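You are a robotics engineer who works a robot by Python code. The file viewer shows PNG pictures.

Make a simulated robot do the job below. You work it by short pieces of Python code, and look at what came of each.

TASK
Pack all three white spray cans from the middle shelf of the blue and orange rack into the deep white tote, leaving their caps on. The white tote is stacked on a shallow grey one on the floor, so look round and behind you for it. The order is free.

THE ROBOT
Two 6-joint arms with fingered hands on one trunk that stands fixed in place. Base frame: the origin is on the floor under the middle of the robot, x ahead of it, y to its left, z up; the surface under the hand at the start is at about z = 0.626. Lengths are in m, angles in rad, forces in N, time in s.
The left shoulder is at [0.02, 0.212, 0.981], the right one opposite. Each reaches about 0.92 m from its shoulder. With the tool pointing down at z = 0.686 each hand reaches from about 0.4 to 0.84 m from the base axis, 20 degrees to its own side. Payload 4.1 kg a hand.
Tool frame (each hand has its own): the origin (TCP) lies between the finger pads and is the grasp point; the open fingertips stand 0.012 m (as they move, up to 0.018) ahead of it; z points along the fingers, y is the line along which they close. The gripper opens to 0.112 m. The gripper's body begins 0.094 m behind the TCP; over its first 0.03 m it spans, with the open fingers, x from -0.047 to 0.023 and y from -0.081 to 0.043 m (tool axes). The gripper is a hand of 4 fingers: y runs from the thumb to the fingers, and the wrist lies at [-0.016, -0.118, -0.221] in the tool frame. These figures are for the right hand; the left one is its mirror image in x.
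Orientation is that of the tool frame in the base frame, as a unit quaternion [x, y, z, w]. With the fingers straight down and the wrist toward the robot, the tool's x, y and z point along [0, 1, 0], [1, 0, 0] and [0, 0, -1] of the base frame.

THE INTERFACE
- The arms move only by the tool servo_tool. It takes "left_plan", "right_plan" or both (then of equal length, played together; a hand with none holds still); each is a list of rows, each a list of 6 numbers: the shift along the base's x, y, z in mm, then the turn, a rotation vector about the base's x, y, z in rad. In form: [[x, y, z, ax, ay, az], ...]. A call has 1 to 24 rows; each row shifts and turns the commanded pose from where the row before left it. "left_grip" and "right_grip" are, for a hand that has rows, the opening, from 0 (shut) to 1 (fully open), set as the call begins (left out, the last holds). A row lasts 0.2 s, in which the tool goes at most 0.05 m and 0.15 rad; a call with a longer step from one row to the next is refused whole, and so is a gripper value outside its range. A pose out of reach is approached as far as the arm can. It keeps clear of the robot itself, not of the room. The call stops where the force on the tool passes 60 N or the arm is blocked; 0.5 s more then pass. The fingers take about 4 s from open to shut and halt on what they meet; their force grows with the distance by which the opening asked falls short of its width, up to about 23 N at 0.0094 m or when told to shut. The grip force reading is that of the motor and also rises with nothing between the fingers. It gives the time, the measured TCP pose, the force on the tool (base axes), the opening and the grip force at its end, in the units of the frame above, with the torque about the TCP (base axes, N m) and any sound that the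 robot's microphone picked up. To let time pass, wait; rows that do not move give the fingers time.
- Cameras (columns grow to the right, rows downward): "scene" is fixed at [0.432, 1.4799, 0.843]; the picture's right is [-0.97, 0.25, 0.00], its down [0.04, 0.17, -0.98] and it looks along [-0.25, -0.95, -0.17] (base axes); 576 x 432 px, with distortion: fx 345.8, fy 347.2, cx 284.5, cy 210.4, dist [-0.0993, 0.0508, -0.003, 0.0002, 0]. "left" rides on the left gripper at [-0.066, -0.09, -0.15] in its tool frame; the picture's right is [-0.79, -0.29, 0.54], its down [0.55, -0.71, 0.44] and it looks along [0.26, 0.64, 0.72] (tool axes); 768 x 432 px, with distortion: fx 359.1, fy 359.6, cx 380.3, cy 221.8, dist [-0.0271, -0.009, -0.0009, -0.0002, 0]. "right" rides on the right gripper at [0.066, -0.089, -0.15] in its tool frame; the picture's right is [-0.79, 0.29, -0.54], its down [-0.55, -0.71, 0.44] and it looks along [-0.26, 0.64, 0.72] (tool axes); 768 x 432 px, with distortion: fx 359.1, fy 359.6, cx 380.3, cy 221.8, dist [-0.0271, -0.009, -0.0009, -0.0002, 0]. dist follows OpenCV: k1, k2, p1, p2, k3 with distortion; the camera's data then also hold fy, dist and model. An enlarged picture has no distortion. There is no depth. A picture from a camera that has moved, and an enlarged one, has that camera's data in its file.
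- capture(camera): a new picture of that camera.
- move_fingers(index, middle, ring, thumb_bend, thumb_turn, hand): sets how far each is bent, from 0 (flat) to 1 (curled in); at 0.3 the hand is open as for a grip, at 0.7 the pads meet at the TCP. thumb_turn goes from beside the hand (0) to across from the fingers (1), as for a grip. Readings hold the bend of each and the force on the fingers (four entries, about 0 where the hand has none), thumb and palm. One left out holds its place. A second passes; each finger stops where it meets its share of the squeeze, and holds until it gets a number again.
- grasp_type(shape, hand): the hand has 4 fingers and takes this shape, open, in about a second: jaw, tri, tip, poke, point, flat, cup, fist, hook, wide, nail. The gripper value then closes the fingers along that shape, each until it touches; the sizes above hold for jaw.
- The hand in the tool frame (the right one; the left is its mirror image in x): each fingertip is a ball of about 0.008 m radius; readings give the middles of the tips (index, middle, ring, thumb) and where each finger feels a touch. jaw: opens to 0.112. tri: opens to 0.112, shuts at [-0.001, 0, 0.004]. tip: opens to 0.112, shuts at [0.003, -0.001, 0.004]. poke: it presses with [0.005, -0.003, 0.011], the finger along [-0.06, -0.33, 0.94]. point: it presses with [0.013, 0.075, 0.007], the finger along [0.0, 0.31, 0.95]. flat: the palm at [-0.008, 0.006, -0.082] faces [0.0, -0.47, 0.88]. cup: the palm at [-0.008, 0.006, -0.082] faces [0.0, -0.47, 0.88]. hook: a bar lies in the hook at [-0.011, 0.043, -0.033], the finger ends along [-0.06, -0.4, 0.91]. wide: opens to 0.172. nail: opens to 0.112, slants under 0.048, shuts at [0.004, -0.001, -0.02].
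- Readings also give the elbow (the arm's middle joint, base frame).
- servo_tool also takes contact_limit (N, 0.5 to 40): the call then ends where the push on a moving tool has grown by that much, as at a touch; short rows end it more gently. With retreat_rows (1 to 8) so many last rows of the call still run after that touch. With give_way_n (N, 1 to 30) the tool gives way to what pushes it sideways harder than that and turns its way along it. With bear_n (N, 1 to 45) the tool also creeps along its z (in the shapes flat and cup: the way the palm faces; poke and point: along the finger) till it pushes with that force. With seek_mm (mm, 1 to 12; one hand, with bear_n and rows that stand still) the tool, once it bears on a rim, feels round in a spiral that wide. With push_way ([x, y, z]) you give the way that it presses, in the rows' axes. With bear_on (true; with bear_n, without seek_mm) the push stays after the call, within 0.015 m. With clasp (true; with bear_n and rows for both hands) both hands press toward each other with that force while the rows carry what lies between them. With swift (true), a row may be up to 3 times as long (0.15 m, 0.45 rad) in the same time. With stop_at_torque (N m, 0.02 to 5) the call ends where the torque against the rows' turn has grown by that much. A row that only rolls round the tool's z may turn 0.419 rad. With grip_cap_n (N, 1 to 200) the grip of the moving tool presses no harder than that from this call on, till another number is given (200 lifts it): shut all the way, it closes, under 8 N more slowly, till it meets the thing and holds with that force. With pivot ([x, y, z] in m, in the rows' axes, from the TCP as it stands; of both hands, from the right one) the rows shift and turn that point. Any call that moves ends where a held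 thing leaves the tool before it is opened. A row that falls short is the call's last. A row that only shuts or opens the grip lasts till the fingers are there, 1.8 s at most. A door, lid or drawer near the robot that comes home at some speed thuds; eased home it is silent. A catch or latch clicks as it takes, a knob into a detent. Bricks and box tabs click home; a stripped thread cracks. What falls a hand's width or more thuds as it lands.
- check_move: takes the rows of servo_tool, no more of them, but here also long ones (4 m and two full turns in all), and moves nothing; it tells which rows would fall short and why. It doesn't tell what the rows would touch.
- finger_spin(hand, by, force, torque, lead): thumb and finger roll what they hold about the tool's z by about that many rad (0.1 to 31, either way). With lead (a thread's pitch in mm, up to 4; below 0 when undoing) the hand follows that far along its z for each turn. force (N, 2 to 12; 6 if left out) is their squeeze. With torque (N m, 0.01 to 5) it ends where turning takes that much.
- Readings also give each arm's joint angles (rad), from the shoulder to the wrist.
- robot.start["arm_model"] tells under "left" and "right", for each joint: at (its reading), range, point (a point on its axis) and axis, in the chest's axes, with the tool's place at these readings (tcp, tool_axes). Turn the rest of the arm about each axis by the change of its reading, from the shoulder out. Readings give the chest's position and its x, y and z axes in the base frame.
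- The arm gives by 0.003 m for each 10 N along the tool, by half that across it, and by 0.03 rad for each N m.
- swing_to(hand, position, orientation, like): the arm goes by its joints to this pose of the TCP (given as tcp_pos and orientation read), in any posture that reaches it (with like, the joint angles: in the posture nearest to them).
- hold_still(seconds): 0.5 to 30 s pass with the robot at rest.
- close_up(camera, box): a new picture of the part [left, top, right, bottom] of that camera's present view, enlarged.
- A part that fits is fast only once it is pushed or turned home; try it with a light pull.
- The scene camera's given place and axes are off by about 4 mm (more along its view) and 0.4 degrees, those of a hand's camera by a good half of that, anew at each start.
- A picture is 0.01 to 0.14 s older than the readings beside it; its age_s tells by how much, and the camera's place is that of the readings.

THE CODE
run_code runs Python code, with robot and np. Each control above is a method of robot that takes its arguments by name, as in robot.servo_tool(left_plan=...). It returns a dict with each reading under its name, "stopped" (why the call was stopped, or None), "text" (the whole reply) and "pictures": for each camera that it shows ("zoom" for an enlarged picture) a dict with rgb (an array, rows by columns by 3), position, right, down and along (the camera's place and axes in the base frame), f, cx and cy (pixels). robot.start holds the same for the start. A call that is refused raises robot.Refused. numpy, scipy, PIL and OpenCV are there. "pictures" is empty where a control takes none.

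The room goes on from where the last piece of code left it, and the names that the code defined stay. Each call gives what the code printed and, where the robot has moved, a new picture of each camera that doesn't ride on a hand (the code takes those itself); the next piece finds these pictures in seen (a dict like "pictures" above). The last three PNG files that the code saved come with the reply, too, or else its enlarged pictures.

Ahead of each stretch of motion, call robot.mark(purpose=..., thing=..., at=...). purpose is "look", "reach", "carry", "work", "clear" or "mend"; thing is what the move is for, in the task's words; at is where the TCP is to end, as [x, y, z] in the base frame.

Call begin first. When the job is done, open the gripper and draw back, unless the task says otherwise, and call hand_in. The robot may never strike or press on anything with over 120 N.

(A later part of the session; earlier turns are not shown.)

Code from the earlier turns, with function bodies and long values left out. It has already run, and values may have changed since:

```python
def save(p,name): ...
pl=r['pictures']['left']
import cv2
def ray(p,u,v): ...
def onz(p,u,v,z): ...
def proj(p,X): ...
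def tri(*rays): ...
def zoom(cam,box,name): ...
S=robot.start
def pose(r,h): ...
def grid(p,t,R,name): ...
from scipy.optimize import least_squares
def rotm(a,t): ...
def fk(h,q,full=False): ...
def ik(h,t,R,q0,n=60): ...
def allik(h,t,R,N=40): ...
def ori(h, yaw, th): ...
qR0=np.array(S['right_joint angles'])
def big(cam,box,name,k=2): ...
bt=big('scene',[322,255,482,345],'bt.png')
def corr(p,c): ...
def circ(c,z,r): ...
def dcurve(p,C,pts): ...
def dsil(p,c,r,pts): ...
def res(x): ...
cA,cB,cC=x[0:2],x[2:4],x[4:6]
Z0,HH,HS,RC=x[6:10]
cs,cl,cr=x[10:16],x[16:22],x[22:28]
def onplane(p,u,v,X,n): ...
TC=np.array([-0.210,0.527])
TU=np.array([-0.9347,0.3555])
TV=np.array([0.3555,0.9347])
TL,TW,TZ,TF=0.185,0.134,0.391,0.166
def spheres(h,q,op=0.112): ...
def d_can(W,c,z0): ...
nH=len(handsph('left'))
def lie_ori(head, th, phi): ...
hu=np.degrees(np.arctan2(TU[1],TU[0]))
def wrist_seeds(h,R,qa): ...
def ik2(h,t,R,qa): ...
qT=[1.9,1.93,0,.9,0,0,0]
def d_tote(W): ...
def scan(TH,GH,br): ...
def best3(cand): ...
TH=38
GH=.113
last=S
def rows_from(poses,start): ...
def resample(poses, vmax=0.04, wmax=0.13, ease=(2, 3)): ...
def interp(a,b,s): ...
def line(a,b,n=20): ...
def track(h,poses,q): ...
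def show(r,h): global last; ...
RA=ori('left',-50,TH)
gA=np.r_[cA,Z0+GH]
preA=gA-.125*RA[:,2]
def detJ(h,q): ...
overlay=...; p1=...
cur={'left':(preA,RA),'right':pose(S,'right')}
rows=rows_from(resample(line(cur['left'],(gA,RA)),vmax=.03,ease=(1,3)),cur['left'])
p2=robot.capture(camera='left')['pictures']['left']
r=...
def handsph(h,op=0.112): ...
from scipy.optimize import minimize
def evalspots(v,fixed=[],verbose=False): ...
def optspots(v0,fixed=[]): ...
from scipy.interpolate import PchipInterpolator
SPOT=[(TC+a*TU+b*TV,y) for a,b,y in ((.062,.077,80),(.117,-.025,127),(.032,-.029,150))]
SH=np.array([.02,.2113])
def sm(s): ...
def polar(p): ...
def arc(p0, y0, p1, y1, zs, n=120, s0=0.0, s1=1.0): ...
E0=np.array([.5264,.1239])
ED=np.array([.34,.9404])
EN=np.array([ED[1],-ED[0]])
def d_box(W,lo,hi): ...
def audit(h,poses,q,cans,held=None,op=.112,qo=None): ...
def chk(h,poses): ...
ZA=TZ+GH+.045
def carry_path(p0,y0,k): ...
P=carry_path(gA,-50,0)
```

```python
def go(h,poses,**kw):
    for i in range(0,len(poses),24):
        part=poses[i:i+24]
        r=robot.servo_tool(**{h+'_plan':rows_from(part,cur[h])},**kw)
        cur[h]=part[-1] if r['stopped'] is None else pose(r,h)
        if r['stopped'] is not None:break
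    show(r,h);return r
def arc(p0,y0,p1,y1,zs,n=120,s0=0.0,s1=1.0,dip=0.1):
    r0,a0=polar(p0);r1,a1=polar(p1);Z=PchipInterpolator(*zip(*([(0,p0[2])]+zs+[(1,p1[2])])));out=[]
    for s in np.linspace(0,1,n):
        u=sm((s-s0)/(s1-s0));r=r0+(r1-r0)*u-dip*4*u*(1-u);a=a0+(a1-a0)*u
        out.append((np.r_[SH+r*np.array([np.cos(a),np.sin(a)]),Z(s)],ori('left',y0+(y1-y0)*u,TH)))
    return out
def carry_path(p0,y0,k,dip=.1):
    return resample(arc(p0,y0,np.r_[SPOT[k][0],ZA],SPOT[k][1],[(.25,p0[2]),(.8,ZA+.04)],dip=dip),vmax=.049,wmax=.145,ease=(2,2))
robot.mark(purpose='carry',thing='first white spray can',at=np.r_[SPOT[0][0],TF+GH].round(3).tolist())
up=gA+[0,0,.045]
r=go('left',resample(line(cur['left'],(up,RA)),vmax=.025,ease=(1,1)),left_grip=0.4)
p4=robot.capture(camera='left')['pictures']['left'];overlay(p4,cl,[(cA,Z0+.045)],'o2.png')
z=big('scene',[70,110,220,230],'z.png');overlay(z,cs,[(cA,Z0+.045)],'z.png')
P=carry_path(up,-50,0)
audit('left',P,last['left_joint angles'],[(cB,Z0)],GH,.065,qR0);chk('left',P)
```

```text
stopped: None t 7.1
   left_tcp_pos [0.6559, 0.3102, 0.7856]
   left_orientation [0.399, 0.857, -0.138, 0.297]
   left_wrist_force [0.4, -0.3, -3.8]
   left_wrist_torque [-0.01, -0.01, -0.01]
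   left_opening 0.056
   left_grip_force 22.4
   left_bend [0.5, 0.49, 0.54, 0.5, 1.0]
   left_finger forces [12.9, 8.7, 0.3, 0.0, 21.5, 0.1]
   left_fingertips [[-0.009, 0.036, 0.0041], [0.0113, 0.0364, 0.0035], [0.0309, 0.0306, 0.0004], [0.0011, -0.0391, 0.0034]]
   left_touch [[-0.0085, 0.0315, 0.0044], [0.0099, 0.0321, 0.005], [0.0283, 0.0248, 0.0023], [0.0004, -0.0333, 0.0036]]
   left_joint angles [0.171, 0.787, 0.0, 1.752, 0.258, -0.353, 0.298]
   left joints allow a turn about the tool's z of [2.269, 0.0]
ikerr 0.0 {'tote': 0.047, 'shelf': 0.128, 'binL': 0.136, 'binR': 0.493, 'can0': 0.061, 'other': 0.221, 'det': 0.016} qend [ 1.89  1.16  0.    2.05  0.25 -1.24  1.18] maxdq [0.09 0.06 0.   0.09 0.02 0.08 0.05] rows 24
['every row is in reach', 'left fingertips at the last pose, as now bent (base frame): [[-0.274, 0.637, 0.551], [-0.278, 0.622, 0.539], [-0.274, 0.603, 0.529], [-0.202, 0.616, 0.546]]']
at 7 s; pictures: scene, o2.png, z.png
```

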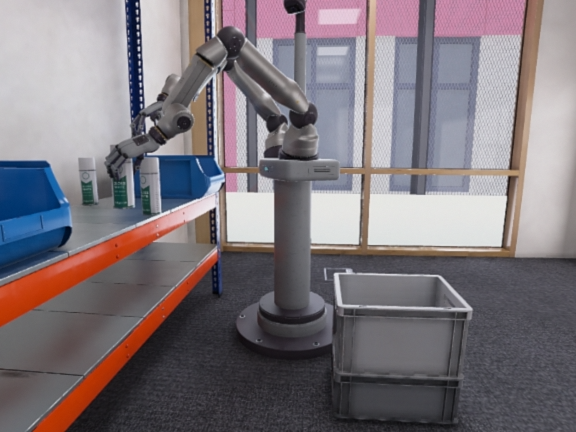

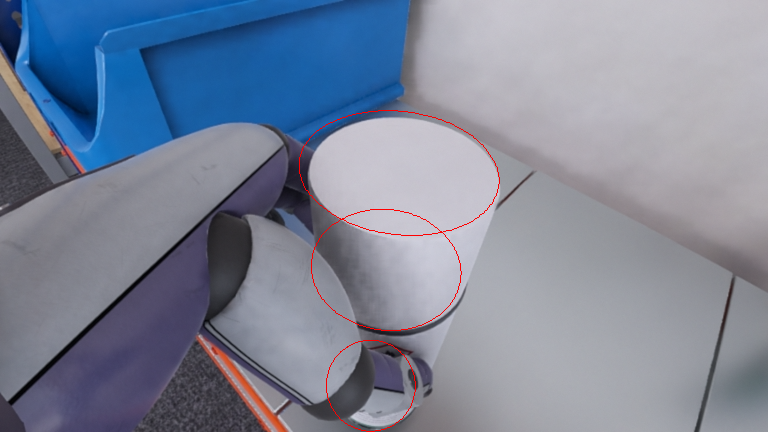

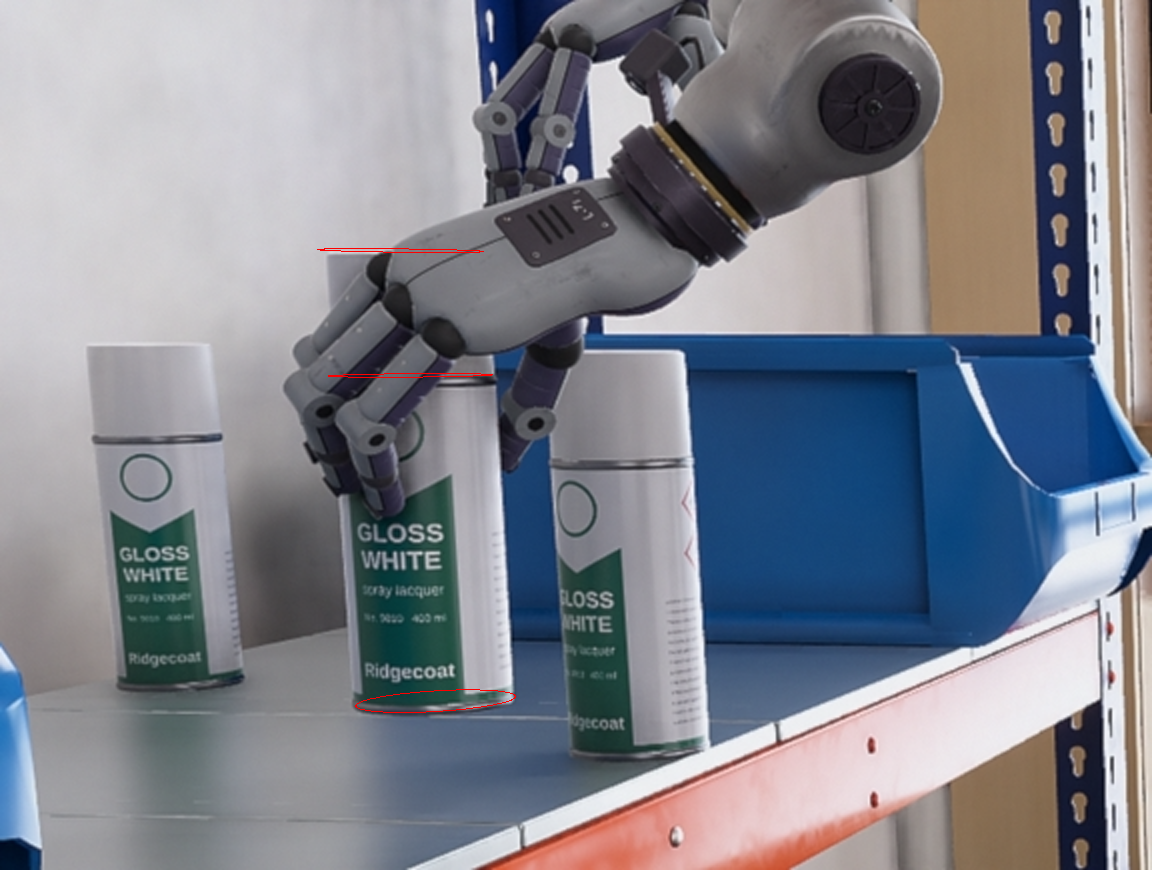

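```python
r=go('left',P)
def ov_tote(p,c,name,cans=[]):
    im=p['rgb'].copy();pp=corr(p,c)
    K=[TC+a*TL*TU+b*TW*TV for a,b in((1,1),(1,-1),(-1,-1),(-1,1),(1,1))]
    for z,col in((TZ,(0,255,0)),(TF,(255,255,0))):
        X=np.vstack([np.c_[np.linspace(K[i],K[i+1],40),np.full(40,z)] for i in range(4)])
        D=X-pp['position'];X=X[D@pp['along']>.55*np.linalg.norm(D,axis=1)]
        if len(X):
            for u in proj(pp,X):cv2.circle(im,tuple(u.round().astype(int)),1,col,-1)
    p=dict(p);p['rgb']=im;overlay(p,c,cans,name)
p5=robot.capture(camera='left')['pictures']['left'];t=cur['left'][0];ov_tote(p5,cl,'o.png',[(t[:2],t[2]-GH)])
z=big('scene',[300,150,500,340],'z.png');ov_tote(z,cs,'z.png',[(t[:2],t[2]-GH)])
```

```text
stopped: None t 12.4
   left_tcp_pos [-0.241, 0.6208, 0.5489]
   left_orientation [-0.607, 0.726, 0.207, 0.251]
   left_wrist_force [-0.4, 0.2, -3.1]
   left_wrist_torque [-0.03, -0.02, 0.0]
   left_opening 0.0559
   left_grip_force 23.3
   left_bend [0.49, 0.49, 0.54, 0.51, 1.0]
   left_finger forces [12.9, 9.1, 0.2, 0.0, 21.8, 0.0]
   left_fingertips [[-0.009, 0.036, 0.0041], [0.0113, 0.0364, 0.0035], [0.0306, 0.03, -0.0001], [0.0008, -0.0378, 0.0029]]
   left_touch [[-0.0088, 0.032, 0.0043], [0.0103, 0.0316, 0.0049], None, [0.0, -0.0333, 0.0026]]
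   left_joint angles [1.897, 1.168, 0.0, 2.049, 0.244, -1.243, 1.182]
   left joints allow a turn about the tool's z of [1.222, -2.618]
at 12 s; pictures: scene, o.png, z.png
```

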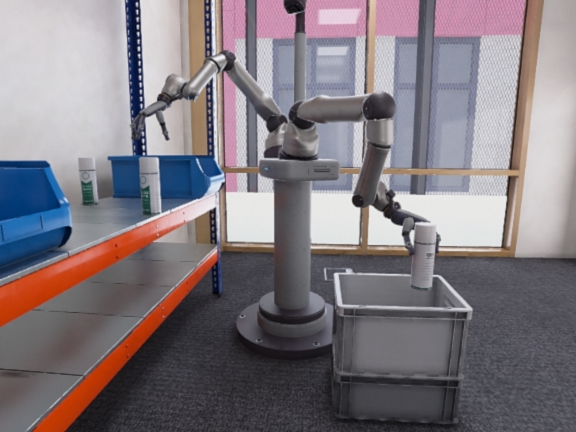

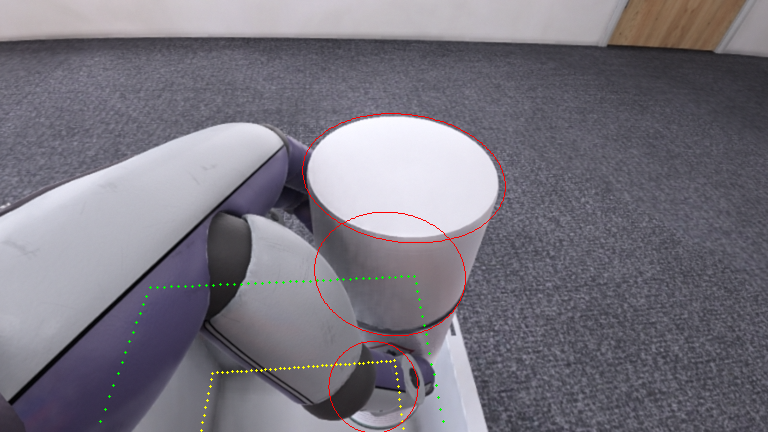

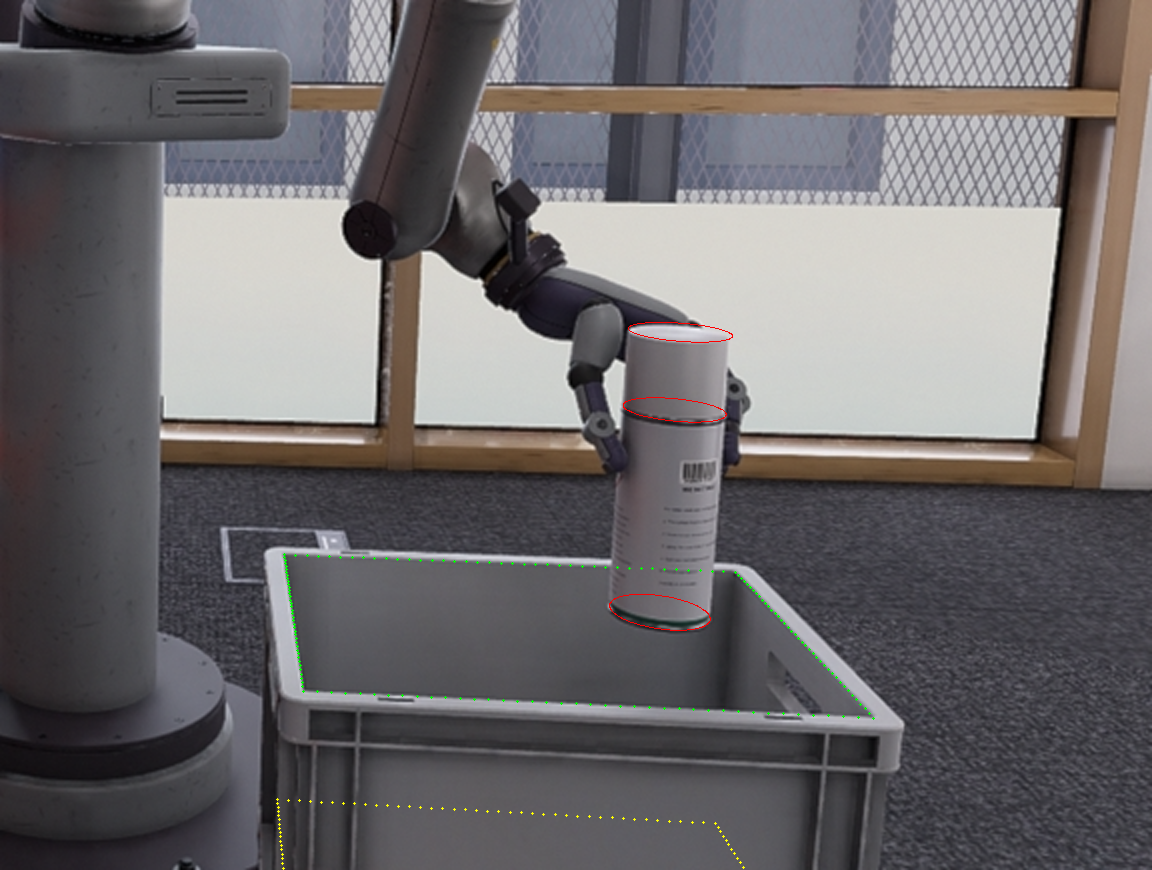

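```python
h1=big('left',[370,300,604,432],'h1.png',1);ov_tote(h1,cl,'h1.png')
h2=big('left',[110,300,344,432],'h2.png',1);ov_tote(h2,cl,'h2.png')
s3=big('scene',[380,210,480,300],'s3.png',2)
```

```text
at 12 s; pictures: h1.png, h2.png, s3.png
```

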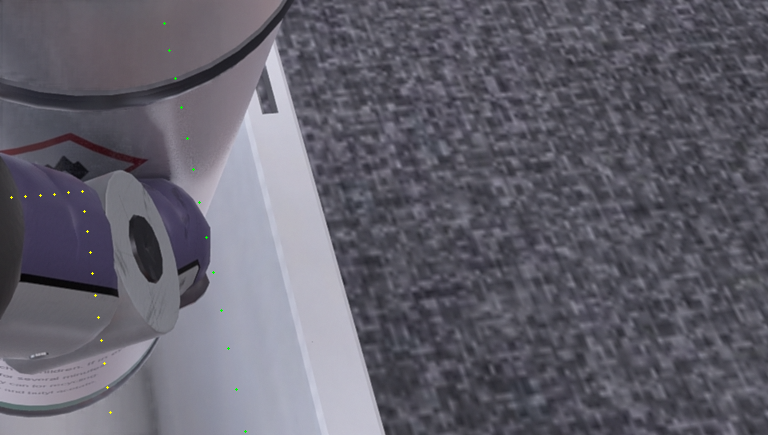

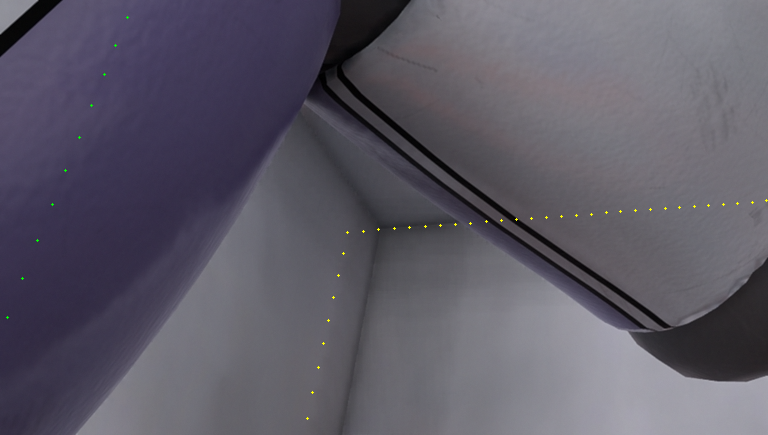

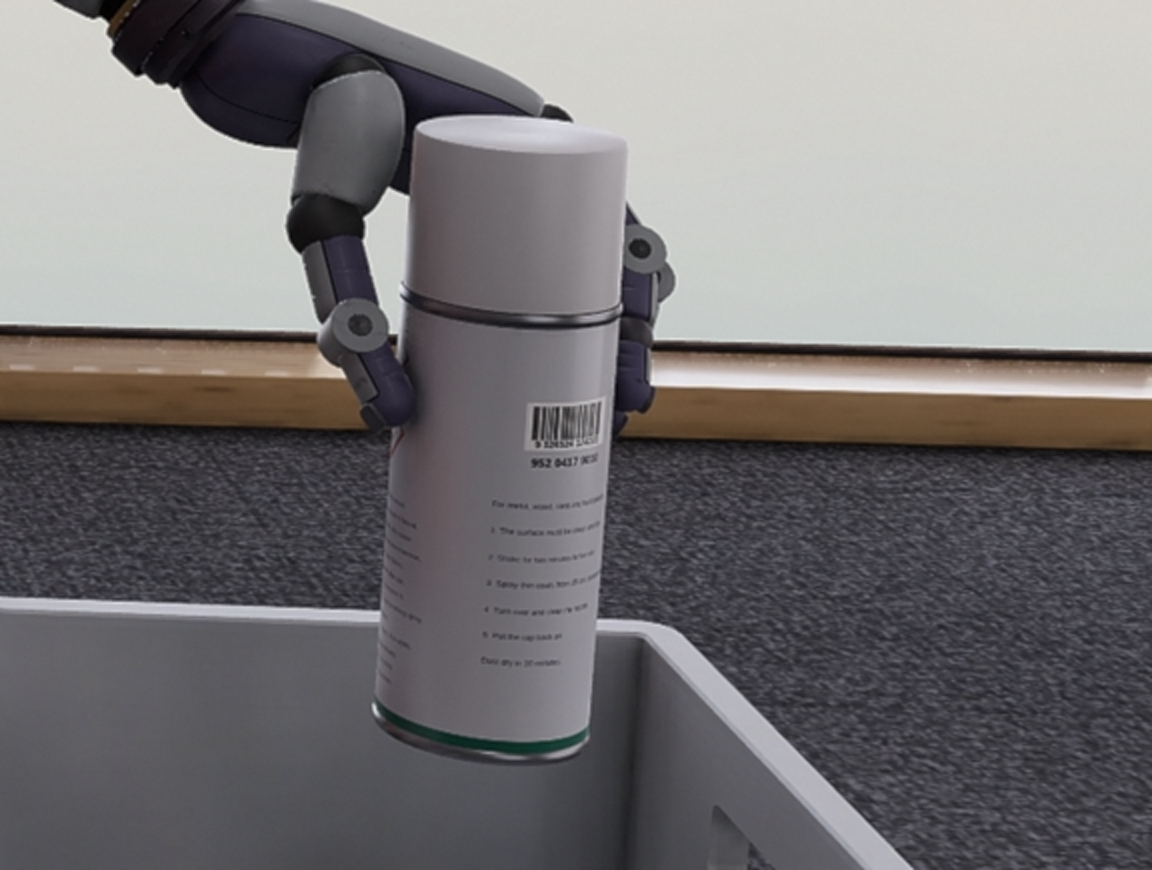

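```python
print('slot',tri(ray(corr(h1,cl),269,113),ray(corr(bt,cs),860,491)))
def dline(p,X0,X1,pts):
    a,b=proj(p,[X0,X1]);d=(b-a)/np.linalg.norm(b-a);return np.array([d[0]*(y-a[1])-d[1]*(x-a[0]) for x,y in pts])
def rest(x):
    c=x[:2];u=np.array([np.cos(x[2]),np.sin(x[2])]);v=np.array([u[1],-u[0]]);L,W,z,zf=x[3:7]
    s=corr(bt,cs+x[7:13]);a=corr(h1,cl+x[13:19]);b=corr(h2,cl+x[13:19])
    K=lambda i,j,zz:np.r_[c+i*L*u+j*W*v,zz]
    e=[(proj(s,[K(-1,1,z),K(1,1,z),K(1,-1,z),K(-1,-1,z)])-[(143,452),(1030,493),(815,267),(112,239)]).ravel()/2,
       dline(a,K(0,1,z),K(1,1,z),[(250,130),(324,434)])/3,
       (proj(b,K(1,-1,zf))[0]-[380,226])/4,dline(b,K(0,-1,zf),K(1,-1,zf),[(341,434)])/4,
       [(z-zf-.225)/.008],x[7:13]/np.array([.003]*3+[.003,.003,.005]),x[13:19]/np.array([.004]*3+[.002]*3)]
    return np.concatenate(e)
f=least_squares(rest,np.r_[TC,np.radians(hu),TL,TW,TZ,TF,np.zeros(12)],x_scale=.01);print(f.x[:7],np.round(f.fun,1));print(np.sqrt(np.diag(np.linalg.inv(f.jac.T@f.jac)))[:7])
x=f.x;TC=x[:2];TU=np.array([np.cos(x[2]),np.sin(x[2])]);TV=np.array([TU[1],-TU[0]]);TL,TW,TZ,TF=x[3:7]
V1=optspots(np.array([.06,.07,.08,.117,-.03,.125,.032,-.035,.15]))
print(cur['left'][0],(cur['left'][0][:2]-TC)@TU,(cur['left'][0][:2]-TC)@TV)
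```

```text
slot (array([-0.2566,  0.7129,  0.3993]), [np.float64(0.0014091366108565338), np.float64(0.0014091366108565666)])
[-0.2012  0.5432  2.7789  0.1825  0.1324  0.4003  0.1794] [-0.2 -0.2  0.3  0.2 -0.3 -0.3  0.2  0.3 -0.1  0.2  0.3  0.2  0.1 -0.5
  0.3  0.2 -0.2  0.2 -0.3 -0.2 -0.2  0.2 -0.  -0.   0.2  0.1]
[0.0033 0.0028 0.0044 0.001  0.0013 0.0036 0.0065]
[ 0.061  0.078 74.194] [-0.2304  0.6379] [ 1.84  1.86  0.    0.98  0.27 -0.9   1.04] 0.0265 [0.038 0.042 0.089 0.022 0.041 0.047]
[  0.116  -0.024 129.224] [-0.3183  0.5621] [ 1.89  1.88  0.    0.61  1.58 -0.74  0.5 ] 0.022 [0.021 0.066 0.034 0.076 0.022 0.051 0.023 0.045]
[  0.028  -0.027 151.472] [-0.2374  0.5279] [ 1.77  1.87  0.    0.57  2.06 -0.95  0.47] 0.0256 [0.022 0.02  0.122 0.073 0.024 0.047 0.045 0.023 0.021 0.046]

[-0.2406  0.621   0.549 ] 0.06444448958081606 0.0588134160986835
at 12 s; pictures: none, as the robot has not moved
```

```python
SPOT=[(TC+a*TU+b*TV,y) for a,b,y in ((.063,.078,80),(.116,-.024,129),(.028,-.027,151))]
ZA=TZ+GH+.045
def down_path(k,zb):
    c,y=SPOT[k];R=ori('left',y,TH)
    return resample(line(cur['left'],(np.r_[c,TZ+GH-.02],R))+line((np.r_[c,TZ+GH-.02],R),(np.r_[c,zb+GH],R)),vmax=.04,ease=(1,3))
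P=down_path(0,.197)
audit('left',P,last['left_joint angles'],[],GH,.065);
txt=robot.check_move(left_plan=rows_from(P,cur['left'])+[[0,0,-35,0,0,0]])['text'];print(txt)
if txt.startswith('every row'):
    robot.mark(purpose='carry',thing='first white spray can',at=np.r_[SPOT[0][0],TF+GH].round(3).tolist())
    r=go('left',P)
    if r['stopped'] is None and r['left_wrist_force'][2]<-1.5:
        t,R=cur['left'];r=go('left',[(t-[0,0,.004*i],R) for i in range(1,10)],contact_limit=3)
    p6=robot.capture(camera='left')['pictures']['left'];t=cur['left'][0];ov_tote(p6,cl,'o.png',[(t[:2],t[2]-GH)])
```

```text
ikerr 0.0 {'tote': 0.022, 'shelf': 0.613, 'binL': 0.689, 'binR': 0.771, 'det': 0.029} qend [ 1.81  1.8   0.    1.06  0.4  -0.91  1.04] maxdq [0.03 0.1  0.   0.15 0.03 0.06 0.02] rows 9
every row is in reach
left fingertips at the last pose, as now bent (base frame): [[-0.266, 0.655, 0.277], [-0.27, 0.639, 0.265], [-0.266, 0.62, 0.256], [-0.195, 0.634, 0.273]]
stopped: None t 14.7
   left_tcp_pos [-0.2332, 0.6385, 0.3099]
   left_orientation [-0.607, 0.724, 0.21, 0.25]
   left_wrist_force [1.1, -1.2, -4.3]
   left_wrist_torque [0.03, -0.01, -0.01]
   left_opening 0.0559
   left_grip_force 23.5
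   left_bend [0.49, 0.49, 0.54, 0.51, 1.0]
   left_finger forces [12.9, 8.9, 0.2, 0.0, 21.9, 0.0]
   left_fingertips [[-0.009, 0.036, 0.0041], [0.0113, 0.0364, 0.0035], [0.0306, 0.03, -0.0001], [0.0008, -0.0378, 0.0029]]
   left_touch [[-0.0093, 0.0326, 0.0044], [0.0101, 0.0321, 0.0053], None, [0.001, -0.0331, 0.0034]]
   left_joint angles [1.812, 1.803, 0.0, 1.054, 0.403, -0.906, 1.04]
   left joints allow a turn about the tool's z of [0.873, -0.698]
stopped: stopped in row 8 (left hand): the force on the tool changed by as much as was asked; the commanded pose now lies on the row's line, as far along as the tool got t 16.7
   left_tcp_pos [-0.2326, 0.6385, 0.2881]
   left_orientation [-0.608, 0.725, 0.209, 0.249]
   left_wrist_force [0.6, 1.1, -2.3]
   left_wrist_torque [-0.03, 0.04, 0.02]
   left_opening 0.056
   left_grip_force 23.0
   left_bend [0.49, 0.49, 0.54, 0.51, 0.99]
   left_finger forces [13.1, 9.0, 0.1, 0.0, 22.0, 0.1]
   left_fingertips [[-0.009, 0.036, 0.0041], [0.0113, 0.0364, 0.0035], [0.0306, 0.03, -0.0001], [-0.001, -0.039, 0.0022]]
   left_touch [[-0.009, 0.0314, 0.0039], [0.0103, 0.0321, 0.0055], None, [-0.0011, -0.0329, 0.0025]]
   left_joint angles [1.81, 1.88, 0.0, 0.906, 0.429, -0.841, 1.002]
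   left joints allow a turn about the tool's z of [0.524, -0.698]
   stopped in row 8 (left hand) the force on the tool changed by as much as was asked; the commanded pose now lies on the row's line, as far along as the tool got
at 17 s; pictures: scene, o.png
```

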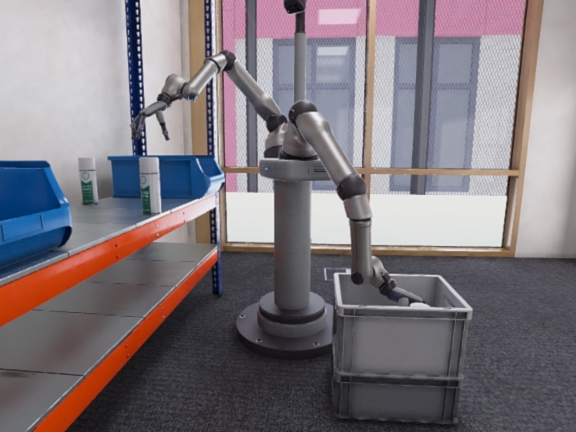

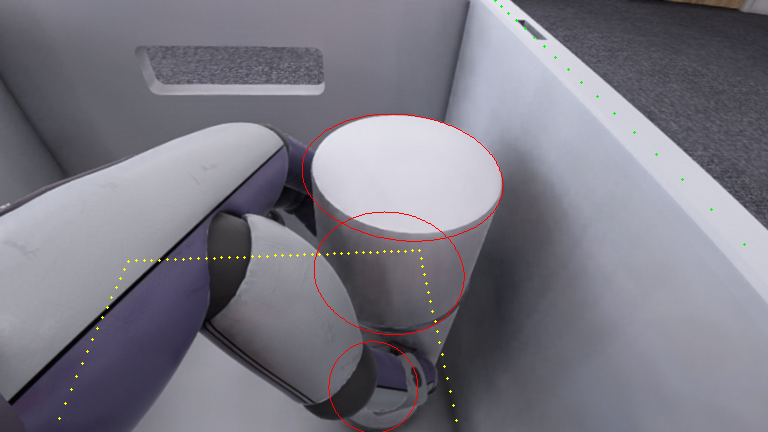

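```python
TF=.175
def release_up():
    t,R=cur['left'];n=R[:,2]*[1,1,0];n/=np.linalg.norm(n)
    top=np.r_[t[:2],.47]-.004*n
    robot.mark(purpose='clear',thing='white spray can in the white tote',at=top.round(3).tolist())
    r=robot.servo_tool(left_plan=[[0]*6],left_grip=0.8);show(r,'left')
    if max(r['left_finger forces'])<.6:
        r=go('left',resample(line((t,R),(top,R)),vmax=.04,ease=(2,1)))
release_up()
p7=robot.capture(camera='left')['pictures']['left'];ov_tote(p7,cl,'o.png',[(SPOT[0][0],TF)])
z=big('scene',[320,200,490,340],'z.png');ov_tote(z,cs,'z.png')
```

```text
stopped: None t 18.0
   left_tcp_pos [-0.2325, 0.6389, 0.2881]
   left_orientation [-0.608, 0.724, 0.209, 0.25]
   left_wrist_force [-0.3, -1.1, 0.0]
   left_mean force [0.31, 0.11, -0.66]
   left_wrist_torque [0.01, 0.0, -0.02]
   left_opening 0.089
   left_grip_force 0.0
   left_bend [0.38, 0.38, 0.38, 0.38, 0.99]
   left_finger forces [0.0, 0.0, 0.1, 0.0, 0.0, 0.1]
   left_fingertips [[-0.0108, 0.0522, 0.0052], [0.0106, 0.0524, 0.0044], [0.0331, 0.053, 0.0013], [-0.0003, -0.0537, 0.0033]]
   left_joint angles [1.81, 1.881, 0.0, 0.904, 0.429, -0.84, 1.002]
   left joints allow a turn about the tool's z of [0.524, -0.698]
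stopped: None t 19.8
   left_tcp_pos [-0.2334, 0.6347, 0.4701]
   left_orientation [-0.608, 0.724, 0.209, 0.249]
   left_wrist_force [-0.3, -0.4, 0.4]
   left_wrist_torque [0.0, 0.02, 0.0]
   left_opening 0.0892
   left_grip_force 0.0
   left_bend [0.38, 0.38, 0.38, 0.38, 0.99]
   left_finger forces [0.1, 0.0, 0.0, 0.0, 0.0, 0.0]
   left_fingertips [[-0.0108, 0.0522, 0.0052], [0.0106, 0.0524, 0.0044], [0.0331, 0.053, 0.0013], [-0.0003, -0.0537, 0.0033]]
   left_joint angles [1.841, 1.358, 0.0, 1.782, 0.312, -1.169, 1.159]
   left joints allow a turn about the tool's z of [1.571, -1.047]
at 20 s; pictures: scene, o.png, z.png
```

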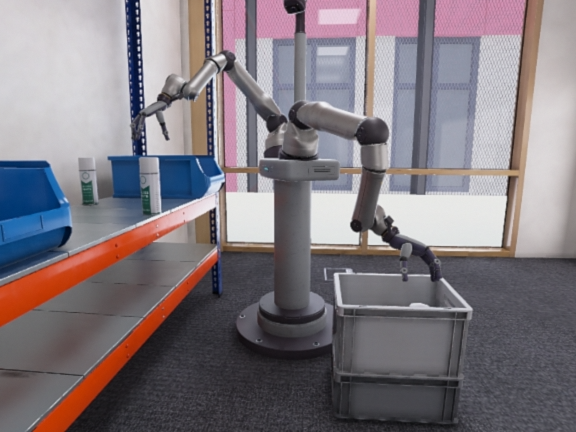

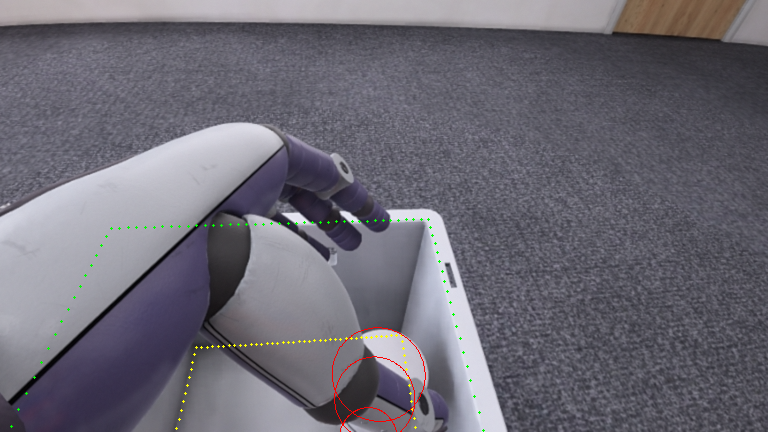

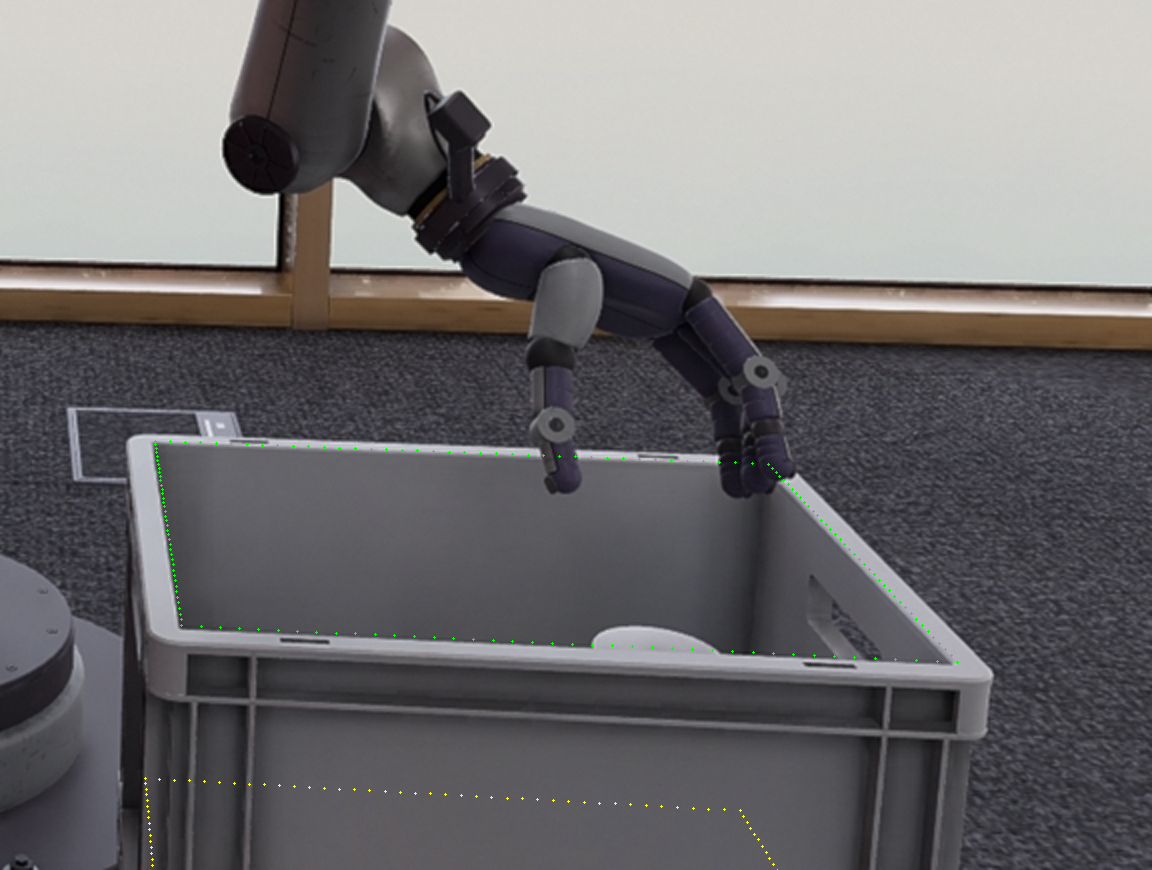

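```python
TC=TC-.002*TV
yB=-45;RB=ori('left',yB,TH);gB=np.r_[cB,Z0+GH];preB=gB-.125*RB[:,2]
def back_path(y0,pre,y1,dip=.08):
    p0=cur['left'][0]
    return resample(arc(p0,y0,pre,y1,[(.2,p0[2]+.07),(.75,pre[2]+.005)],dip=dip),vmax=.049,wmax=.145,ease=(1,2))
P=back_path(80,preB,yB)
P2=resample(line((preB,RB),(gB,RB)),vmax=.03,ease=(1,3))
audit('left',P,last['left_joint angles'],[(cB,Z0),(SPOT[0][0],TF)],None,.112,qR0)
audit('left',P+P2,last['left_joint angles'],[(cB,Z0),(SPOT[0][0],TF)],None,.112,qR0);chk('left',P)
```

```text
ikerr 0.0317 {'tote': 0.086, 'shelf': 0.183, 'binL': 0.243, 'binR': 0.42, 'can0': 0.052, 'can1': 0.089, 'other': 0.155, 'det': 0.014} qend [-0.01  0.52  0.    2.27  0.51 -0.64  0.28] maxdq [0.11 0.08 0.   0.11 0.04 0.09 0.07] rows 23
ikerr 0.0317 {'tote': 0.086, 'shelf': 0.083, 'binL': 0.243, 'binR': 0.34, 'can0': 0.006, 'can1': 0.089, 'other': 0.125, 'det': 0.014} qend [-0.05  0.89  0.    2.06  0.48 -0.8   0.38] maxdq [0.11 0.08 0.   0.11 0.04 0.09 0.07] rows 30
['left hand would fall short: row 11, 12, 13, 14, 15, 16, 17, 18, 19, 20, 21, 22, 23 (row 11: joint 3 at its end (1 is at the shoulder); short by 0.042 m and 0.087 rad; another posture of the arm reaches the last pose)', 'left fingertips at the last pose, as now bent (base frame): [[0.574, 0.283, 0.842], [0.562, 0.295, 0.829], [0.548, 0.309, 0.818], [0.493, 0.214, 0.836]]']
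at 20 s; pictures: scene
```

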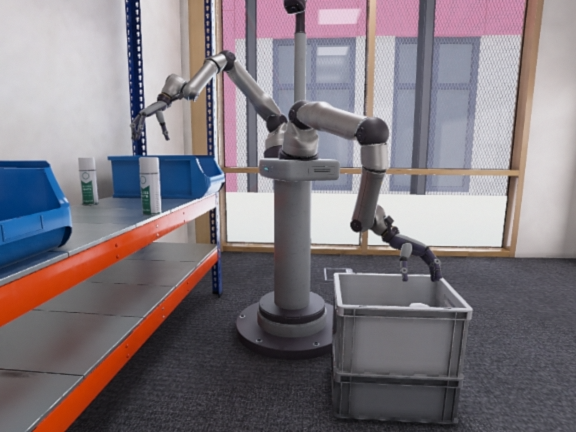

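```python
def chk(h,poses):
    if len(poses)>24: poses=[poses[i] for i in np.linspace(0,len(poses)-1,24).round().astype(int)]
    t=robot.check_move(**{h+'_plan':rows_from(poses,cur[h])})['text'].split('\n')[0];print(t);return t.startswith('every row')
def back_path(y0,pre,y1,dip=.0):
    p0=cur['left'][0]
    return resample(arc(p0,y0,pre,y1,[(.2,p0[2]+.06),(.82,pre[2]-.003)],dip=dip),vmax=.049,wmax=.145,ease=(1,2))
P=back_path(80,preB,yB,.01)
audit('left',P,last['left_joint angles'],[(cB,Z0),(SPOT[0][0],TF)],None,.112,qR0)
Q,e=track('left',P,last['left_joint angles']);print(Q.max(0),Q.min(0))
if chk('left',P) and e<1e-3 and len(P)<=24:
    robot.mark(purpose='reach',thing='second white spray can',at=gB.round(3).tolist())
    r=go('left',P,left_grip=1.0)
    p8=robot.capture(camera='left')['pictures']['left'];overlay(p8,cl,[(cB,Z0)],'o.png')
```

```text
ikerr 0.0 {'tote': 0.083, 'shelf': 0.183, 'binL': 0.204, 'binR': 0.42, 'can0': 0.052, 'can1': 0.088, 'other': 0.155, 'det': 0.017} qend [-0.01  0.52  0.    2.27  0.51 -0.64  0.28] maxdq [0.1  0.07 0.   0.07 0.04 0.05 0.06] rows 24
[ 1.8285  1.3037  0.      2.3583  0.5129 -0.6444  1.1532] [-0.0071  0.4464  0.      1.8471  0.2317 -1.2362  0.2781]
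every row is in reach
stopped: None t 25.0
   left_tcp_pos [0.5296, 0.255, 0.8392]
   left_orientation [0.361, 0.874, -0.123, 0.302]
   left_wrist_force [0.3, -1.2, -0.4]
   left_wrist_torque [0.0, -0.02, 0.0]
   left_opening 0.1077
   left_grip_force 0.0
   left_bend [0.3, 0.3, 0.3, 0.33, 0.98]
   left_finger forces [0.0, 0.1, 0.0, 0.0, 0.0, 0.0]
   left_fingertips [[-0.0117, 0.0635, 0.0045], [0.0102, 0.064, 0.0039], [0.034, 0.0645, 0.0007], [0.0004, -0.0647, 0.0022]]
   left_joint angles [-0.005, 0.525, 0.0, 2.265, 0.504, -0.654, 0.286]
   left joints allow a turn about the tool's z of [3.316, -1.745]
at 25 s; pictures: scene, o.png
```

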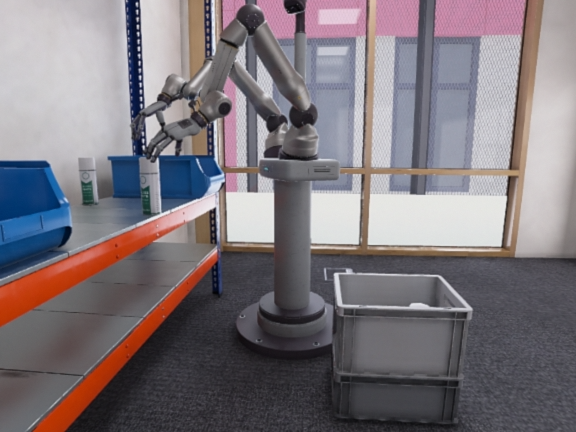

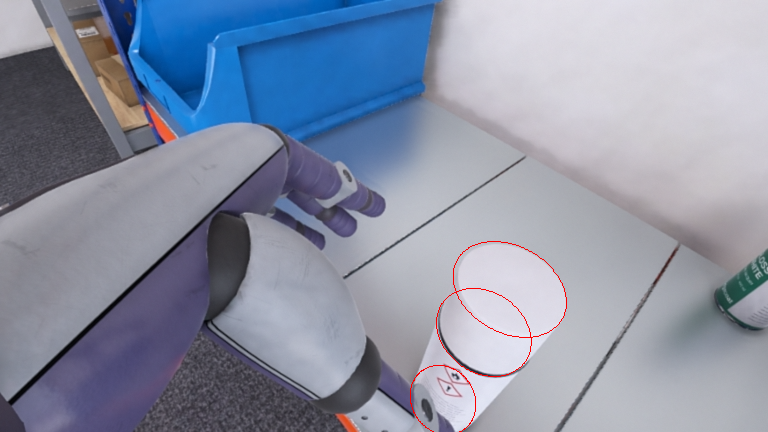

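```python
hC=big('left',[640,240,768,350],'hC.png',1);overlay(hC,cl,[(cC,Z0)],'hC.png')
def grab(c,R,k,thing):
    g=np.r_[c,Z0+GH]
    r=go('left',resample(line(cur['left'],(g,R)),vmax=.03,ease=(1,3)))
    if r['stopped'] is not None or max(r['left_finger forces'])>1:return
    r=robot.servo_tool(left_plan=[[0]*6],left_grip=0.4);show(r,'left')
    if r['left_finger forces'][4]<15 or min(r['left_finger forces'][:2])<3:return
    robot.mark(purpose='carry',thing=thing,at=np.r_[SPOT[k][0],TF+GH].round(3).tolist())
    r=go('left',resample(line(cur['left'],(g+[0,0,.045],R)),vmax=.025,ease=(1,1)))
grab(cB,RB,1,'second white spray can')
t=cur['left'][0]
p4=robot.capture(camera='left')['pictures']['left'];overlay(p4,cl,[(t[:2],t[2]-GH)],'o2.png')
def carry_path(p0,y0,k,dip=.1):
    return resample(arc(p0,y0,np.r_[SPOT[k][0],ZA],SPOT[k][1],[(.2,p0[2]),(.8,ZA+.04)],dip=dip),vmax=.049,wmax=.147,ease=(2,2))
P=carry_path(t,yB,1,.04)
audit('left',P,last['left_joint angles'],[(SPOT[0][0],TF)],GH,.065,qR0);chk('left',P)
```

```text
stopped: None t 26.7
   left_tcp_pos [0.5835, 0.201, 0.7391]
   left_orientation [0.361, 0.874, -0.124, 0.302]
   left_wrist_force [-0.6, -0.5, 0.4]
   left_wrist_torque [0.02, -0.03, 0.01]
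   left_opening 0.1077
   left_grip_force 0.1
   left_bend [0.3, 0.3, 0.3, 0.33, 0.98]
   left_finger forces [0.0, 0.0, 0.0, 0.1, 0.0, 0.0]
   left_fingertips [[-0.0117, 0.0635, 0.0045], [0.0102, 0.064, 0.0039], [0.034, 0.0645, 0.0007], [0.0004, -0.0647, 0.0022]]
   left_joint angles [-0.054, 0.892, 0.0, 2.063, 0.476, -0.805, 0.387]
   left joints allow a turn about the tool's z of [3.491, -1.745]
stopped: None t 28.4
   left_tcp_pos [0.5834, 0.201, 0.739]
   left_orientation [0.361, 0.874, -0.124, 0.302]
   left_wrist_force [0.3, -0.7, -0.1]
   left_mean force [-0.06, -0.28, 0.15]
   left_wrist_torque [0.01, 0.03, 0.0]
   left_opening 0.0567
   left_grip_force 22.9
   left_bend [0.48, 0.48, 0.53, 0.53, 1.0]
   left_finger forces [13.3, 8.4, 0.1, 0.0, 21.8, 0.1]
   left_fingertips [[-0.01, 0.0379, 0.0036], [0.0111, 0.0391, 0.0046], [0.0315, 0.0332, 0.0009], [0.0, -0.0356, 0.0021]]
   left_touch [[-0.0073, 0.0344, 0.0018], [0.0097, 0.0344, 0.0054], None, [0.0011, -0.0309, 0.0034]]
   left_joint angles [-0.054, 0.892, 0.0, 2.063, 0.476, -0.805, 0.386]
   left joints allow a turn about the tool's z of [3.491, -1.745]
stopped: None t 29.5
   left_tcp_pos [0.5846, 0.2007, 0.7852]
   left_orientation [0.361, 0.874, -0.123, 0.302]
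   left_wrist_force [0.5, -0.1, -3.2]
   left_wrist_torque [0.03, 0.05, 0.02]
   left_opening 0.0558
   left_grip_force 22.8
   left_bend [0.49, 0.47, 0.53, 0.53, 1.0]
   left_finger forces [12.7, 8.2, 1.7, 0.0, 21.7, 0.4]
   left_fingertips [[-0.0089, 0.0366, 0.0031], [0.0107, 0.0388, 0.0053], [0.0322, 0.0305, -0.0001], [0.0011, -0.0369, 0.0031]]
   left_touch [[-0.0081, 0.0331, 0.0042], [0.0102, 0.0344, 0.0046], [0.028, 0.0274, 0.0021], [0.0008, -0.0318, 0.0035]]
   left_joint angles [-0.089, 0.773, 0.0, 2.068, 0.581, -0.71, 0.291]
   left joints allow a turn about the tool's z of [3.491, -1.745]
ikerr 0.0 {'tote': 0.054, 'shelf': 0.128, 'binL': 0.207, 'binR': 0.369, 'can0': 0.078, 'other': 0.111, 'det': 0.023} qend [ 1.9   1.09  0.    1.76  1.19 -0.8   1.01] maxdq [0.08 0.04 0.   0.05 0.05 0.04 0.05] rows 27
every row is in reach
at 30 s; pictures: scene, hC.png, o2.png
```

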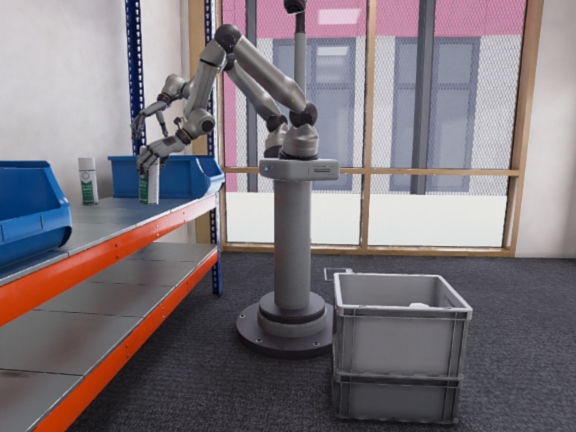

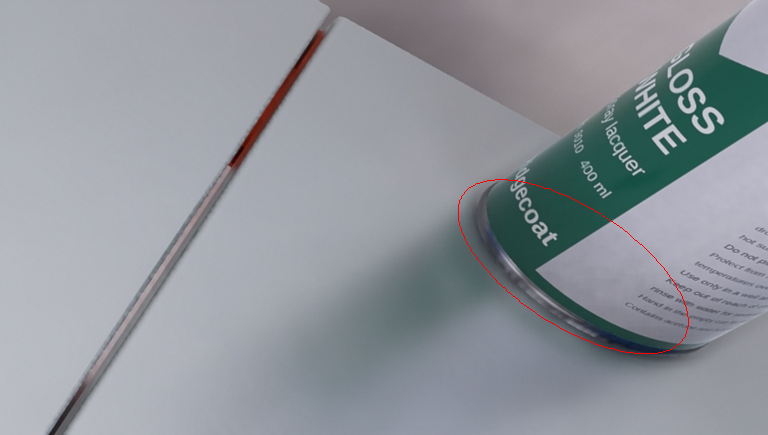

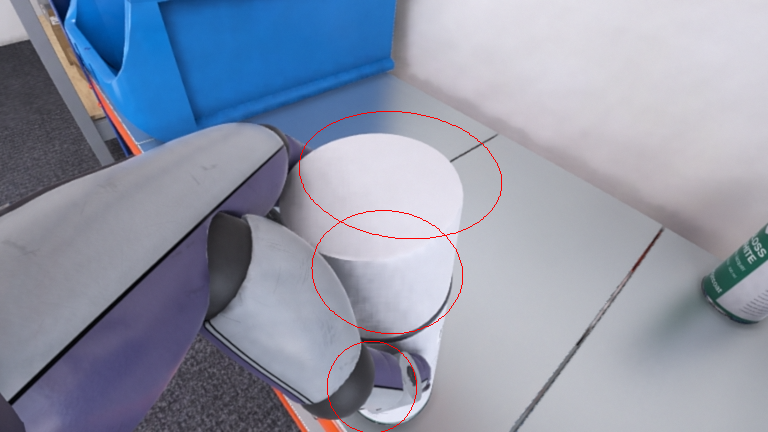

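```python
def carry_part(p0,y0,k,dip):
    D=arc(p0,y0,np.r_[SPOT[k][0],ZA],SPOT[k][1],[(.2,p0[2]),(.8,ZA+.04)],dip=dip)
    for m in range(len(D),0,-1):
        P=resample(D[:m],vmax=.0495,wmax=.148,ease=(2,2))
        if len(P)<=24:return P,D[m-1:]
P,rest_=carry_part(t,yB,1,.07);print(P[-1][0])
Q,e=track('left',P,last['left_joint angles']);print(Q.max(0),e)
audit('left',P,last['left_joint angles'],[(SPOT[0][0],TF)],GH,.065,qR0)
if chk('left',P) and Q[:,3].max()<2.47:
    r=go('left',P)
    p9=robot.capture(camera='left')['pictures']['left'];ov_tote(p9,cl,'o.png',[(SPOT[0][0],TF)])
    h3=big('left',[250,110,560,432],'h3.png',2)
    u=proj(S['pictures']['scene'],cur['left'][0])[0];s3=big('scene',[int(u[0]-55),int(u[1]-40),int(u[0]+55),int(u[1]+55)],'s3.png',2)
```

```text
[-0.2503  0.6013  0.5891]
[ 1.7513  0.9973  0.      2.355   1.0879 -0.718   1.0971] 4.520046189208364e-06
ikerr 0.0 {'tote': 0.079, 'shelf': 0.128, 'binL': 0.224, 'binR': 0.369, 'can0': 0.08, 'other': 0.112, 'det': 0.022} qend [ 1.75  1.    0.    1.9   1.09 -0.88  1.07] maxdq [0.09 0.04 0.   0.06 0.05 0.05 0.06] rows 24
every row is in reach
stopped: None t 34.8
   left_tcp_pos [-0.2506, 0.6006, 0.5877]
   left_orientation [0.806, -0.492, -0.281, -0.172]
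   left_wrist_force [0.6, -0.6, -3.9]
   left_wrist_torque [0.02, -0.02, 0.01]
   left_opening 0.0553
   left_grip_force 22.6
   left_bend [0.48, 0.47, 0.54, 0.55, 1.0]
   left_finger forces [12.6, 8.8, 1.4, 0.1, 22.1, 0.3]
   left_fingertips [[-0.0096, 0.0387, 0.005], [0.0107, 0.0388, 0.0053], [0.0322, 0.0305, -0.0001], [0.0004, -0.0357, 0.0026]]
   left_touch [[-0.0078, 0.0328, 0.0036], [0.0105, 0.0341, 0.0042], [0.0267, 0.0267, 0.0021], [0.0001, -0.0308, 0.0032]]
   left_joint angles [1.749, 1.005, 0.0, 1.902, 1.082, -0.887, 1.086]
   left joints allow a turn about the tool's z of [2.269, -1.047]
at 35 s; pictures: scene, o.png, h3.png, s3.png
```

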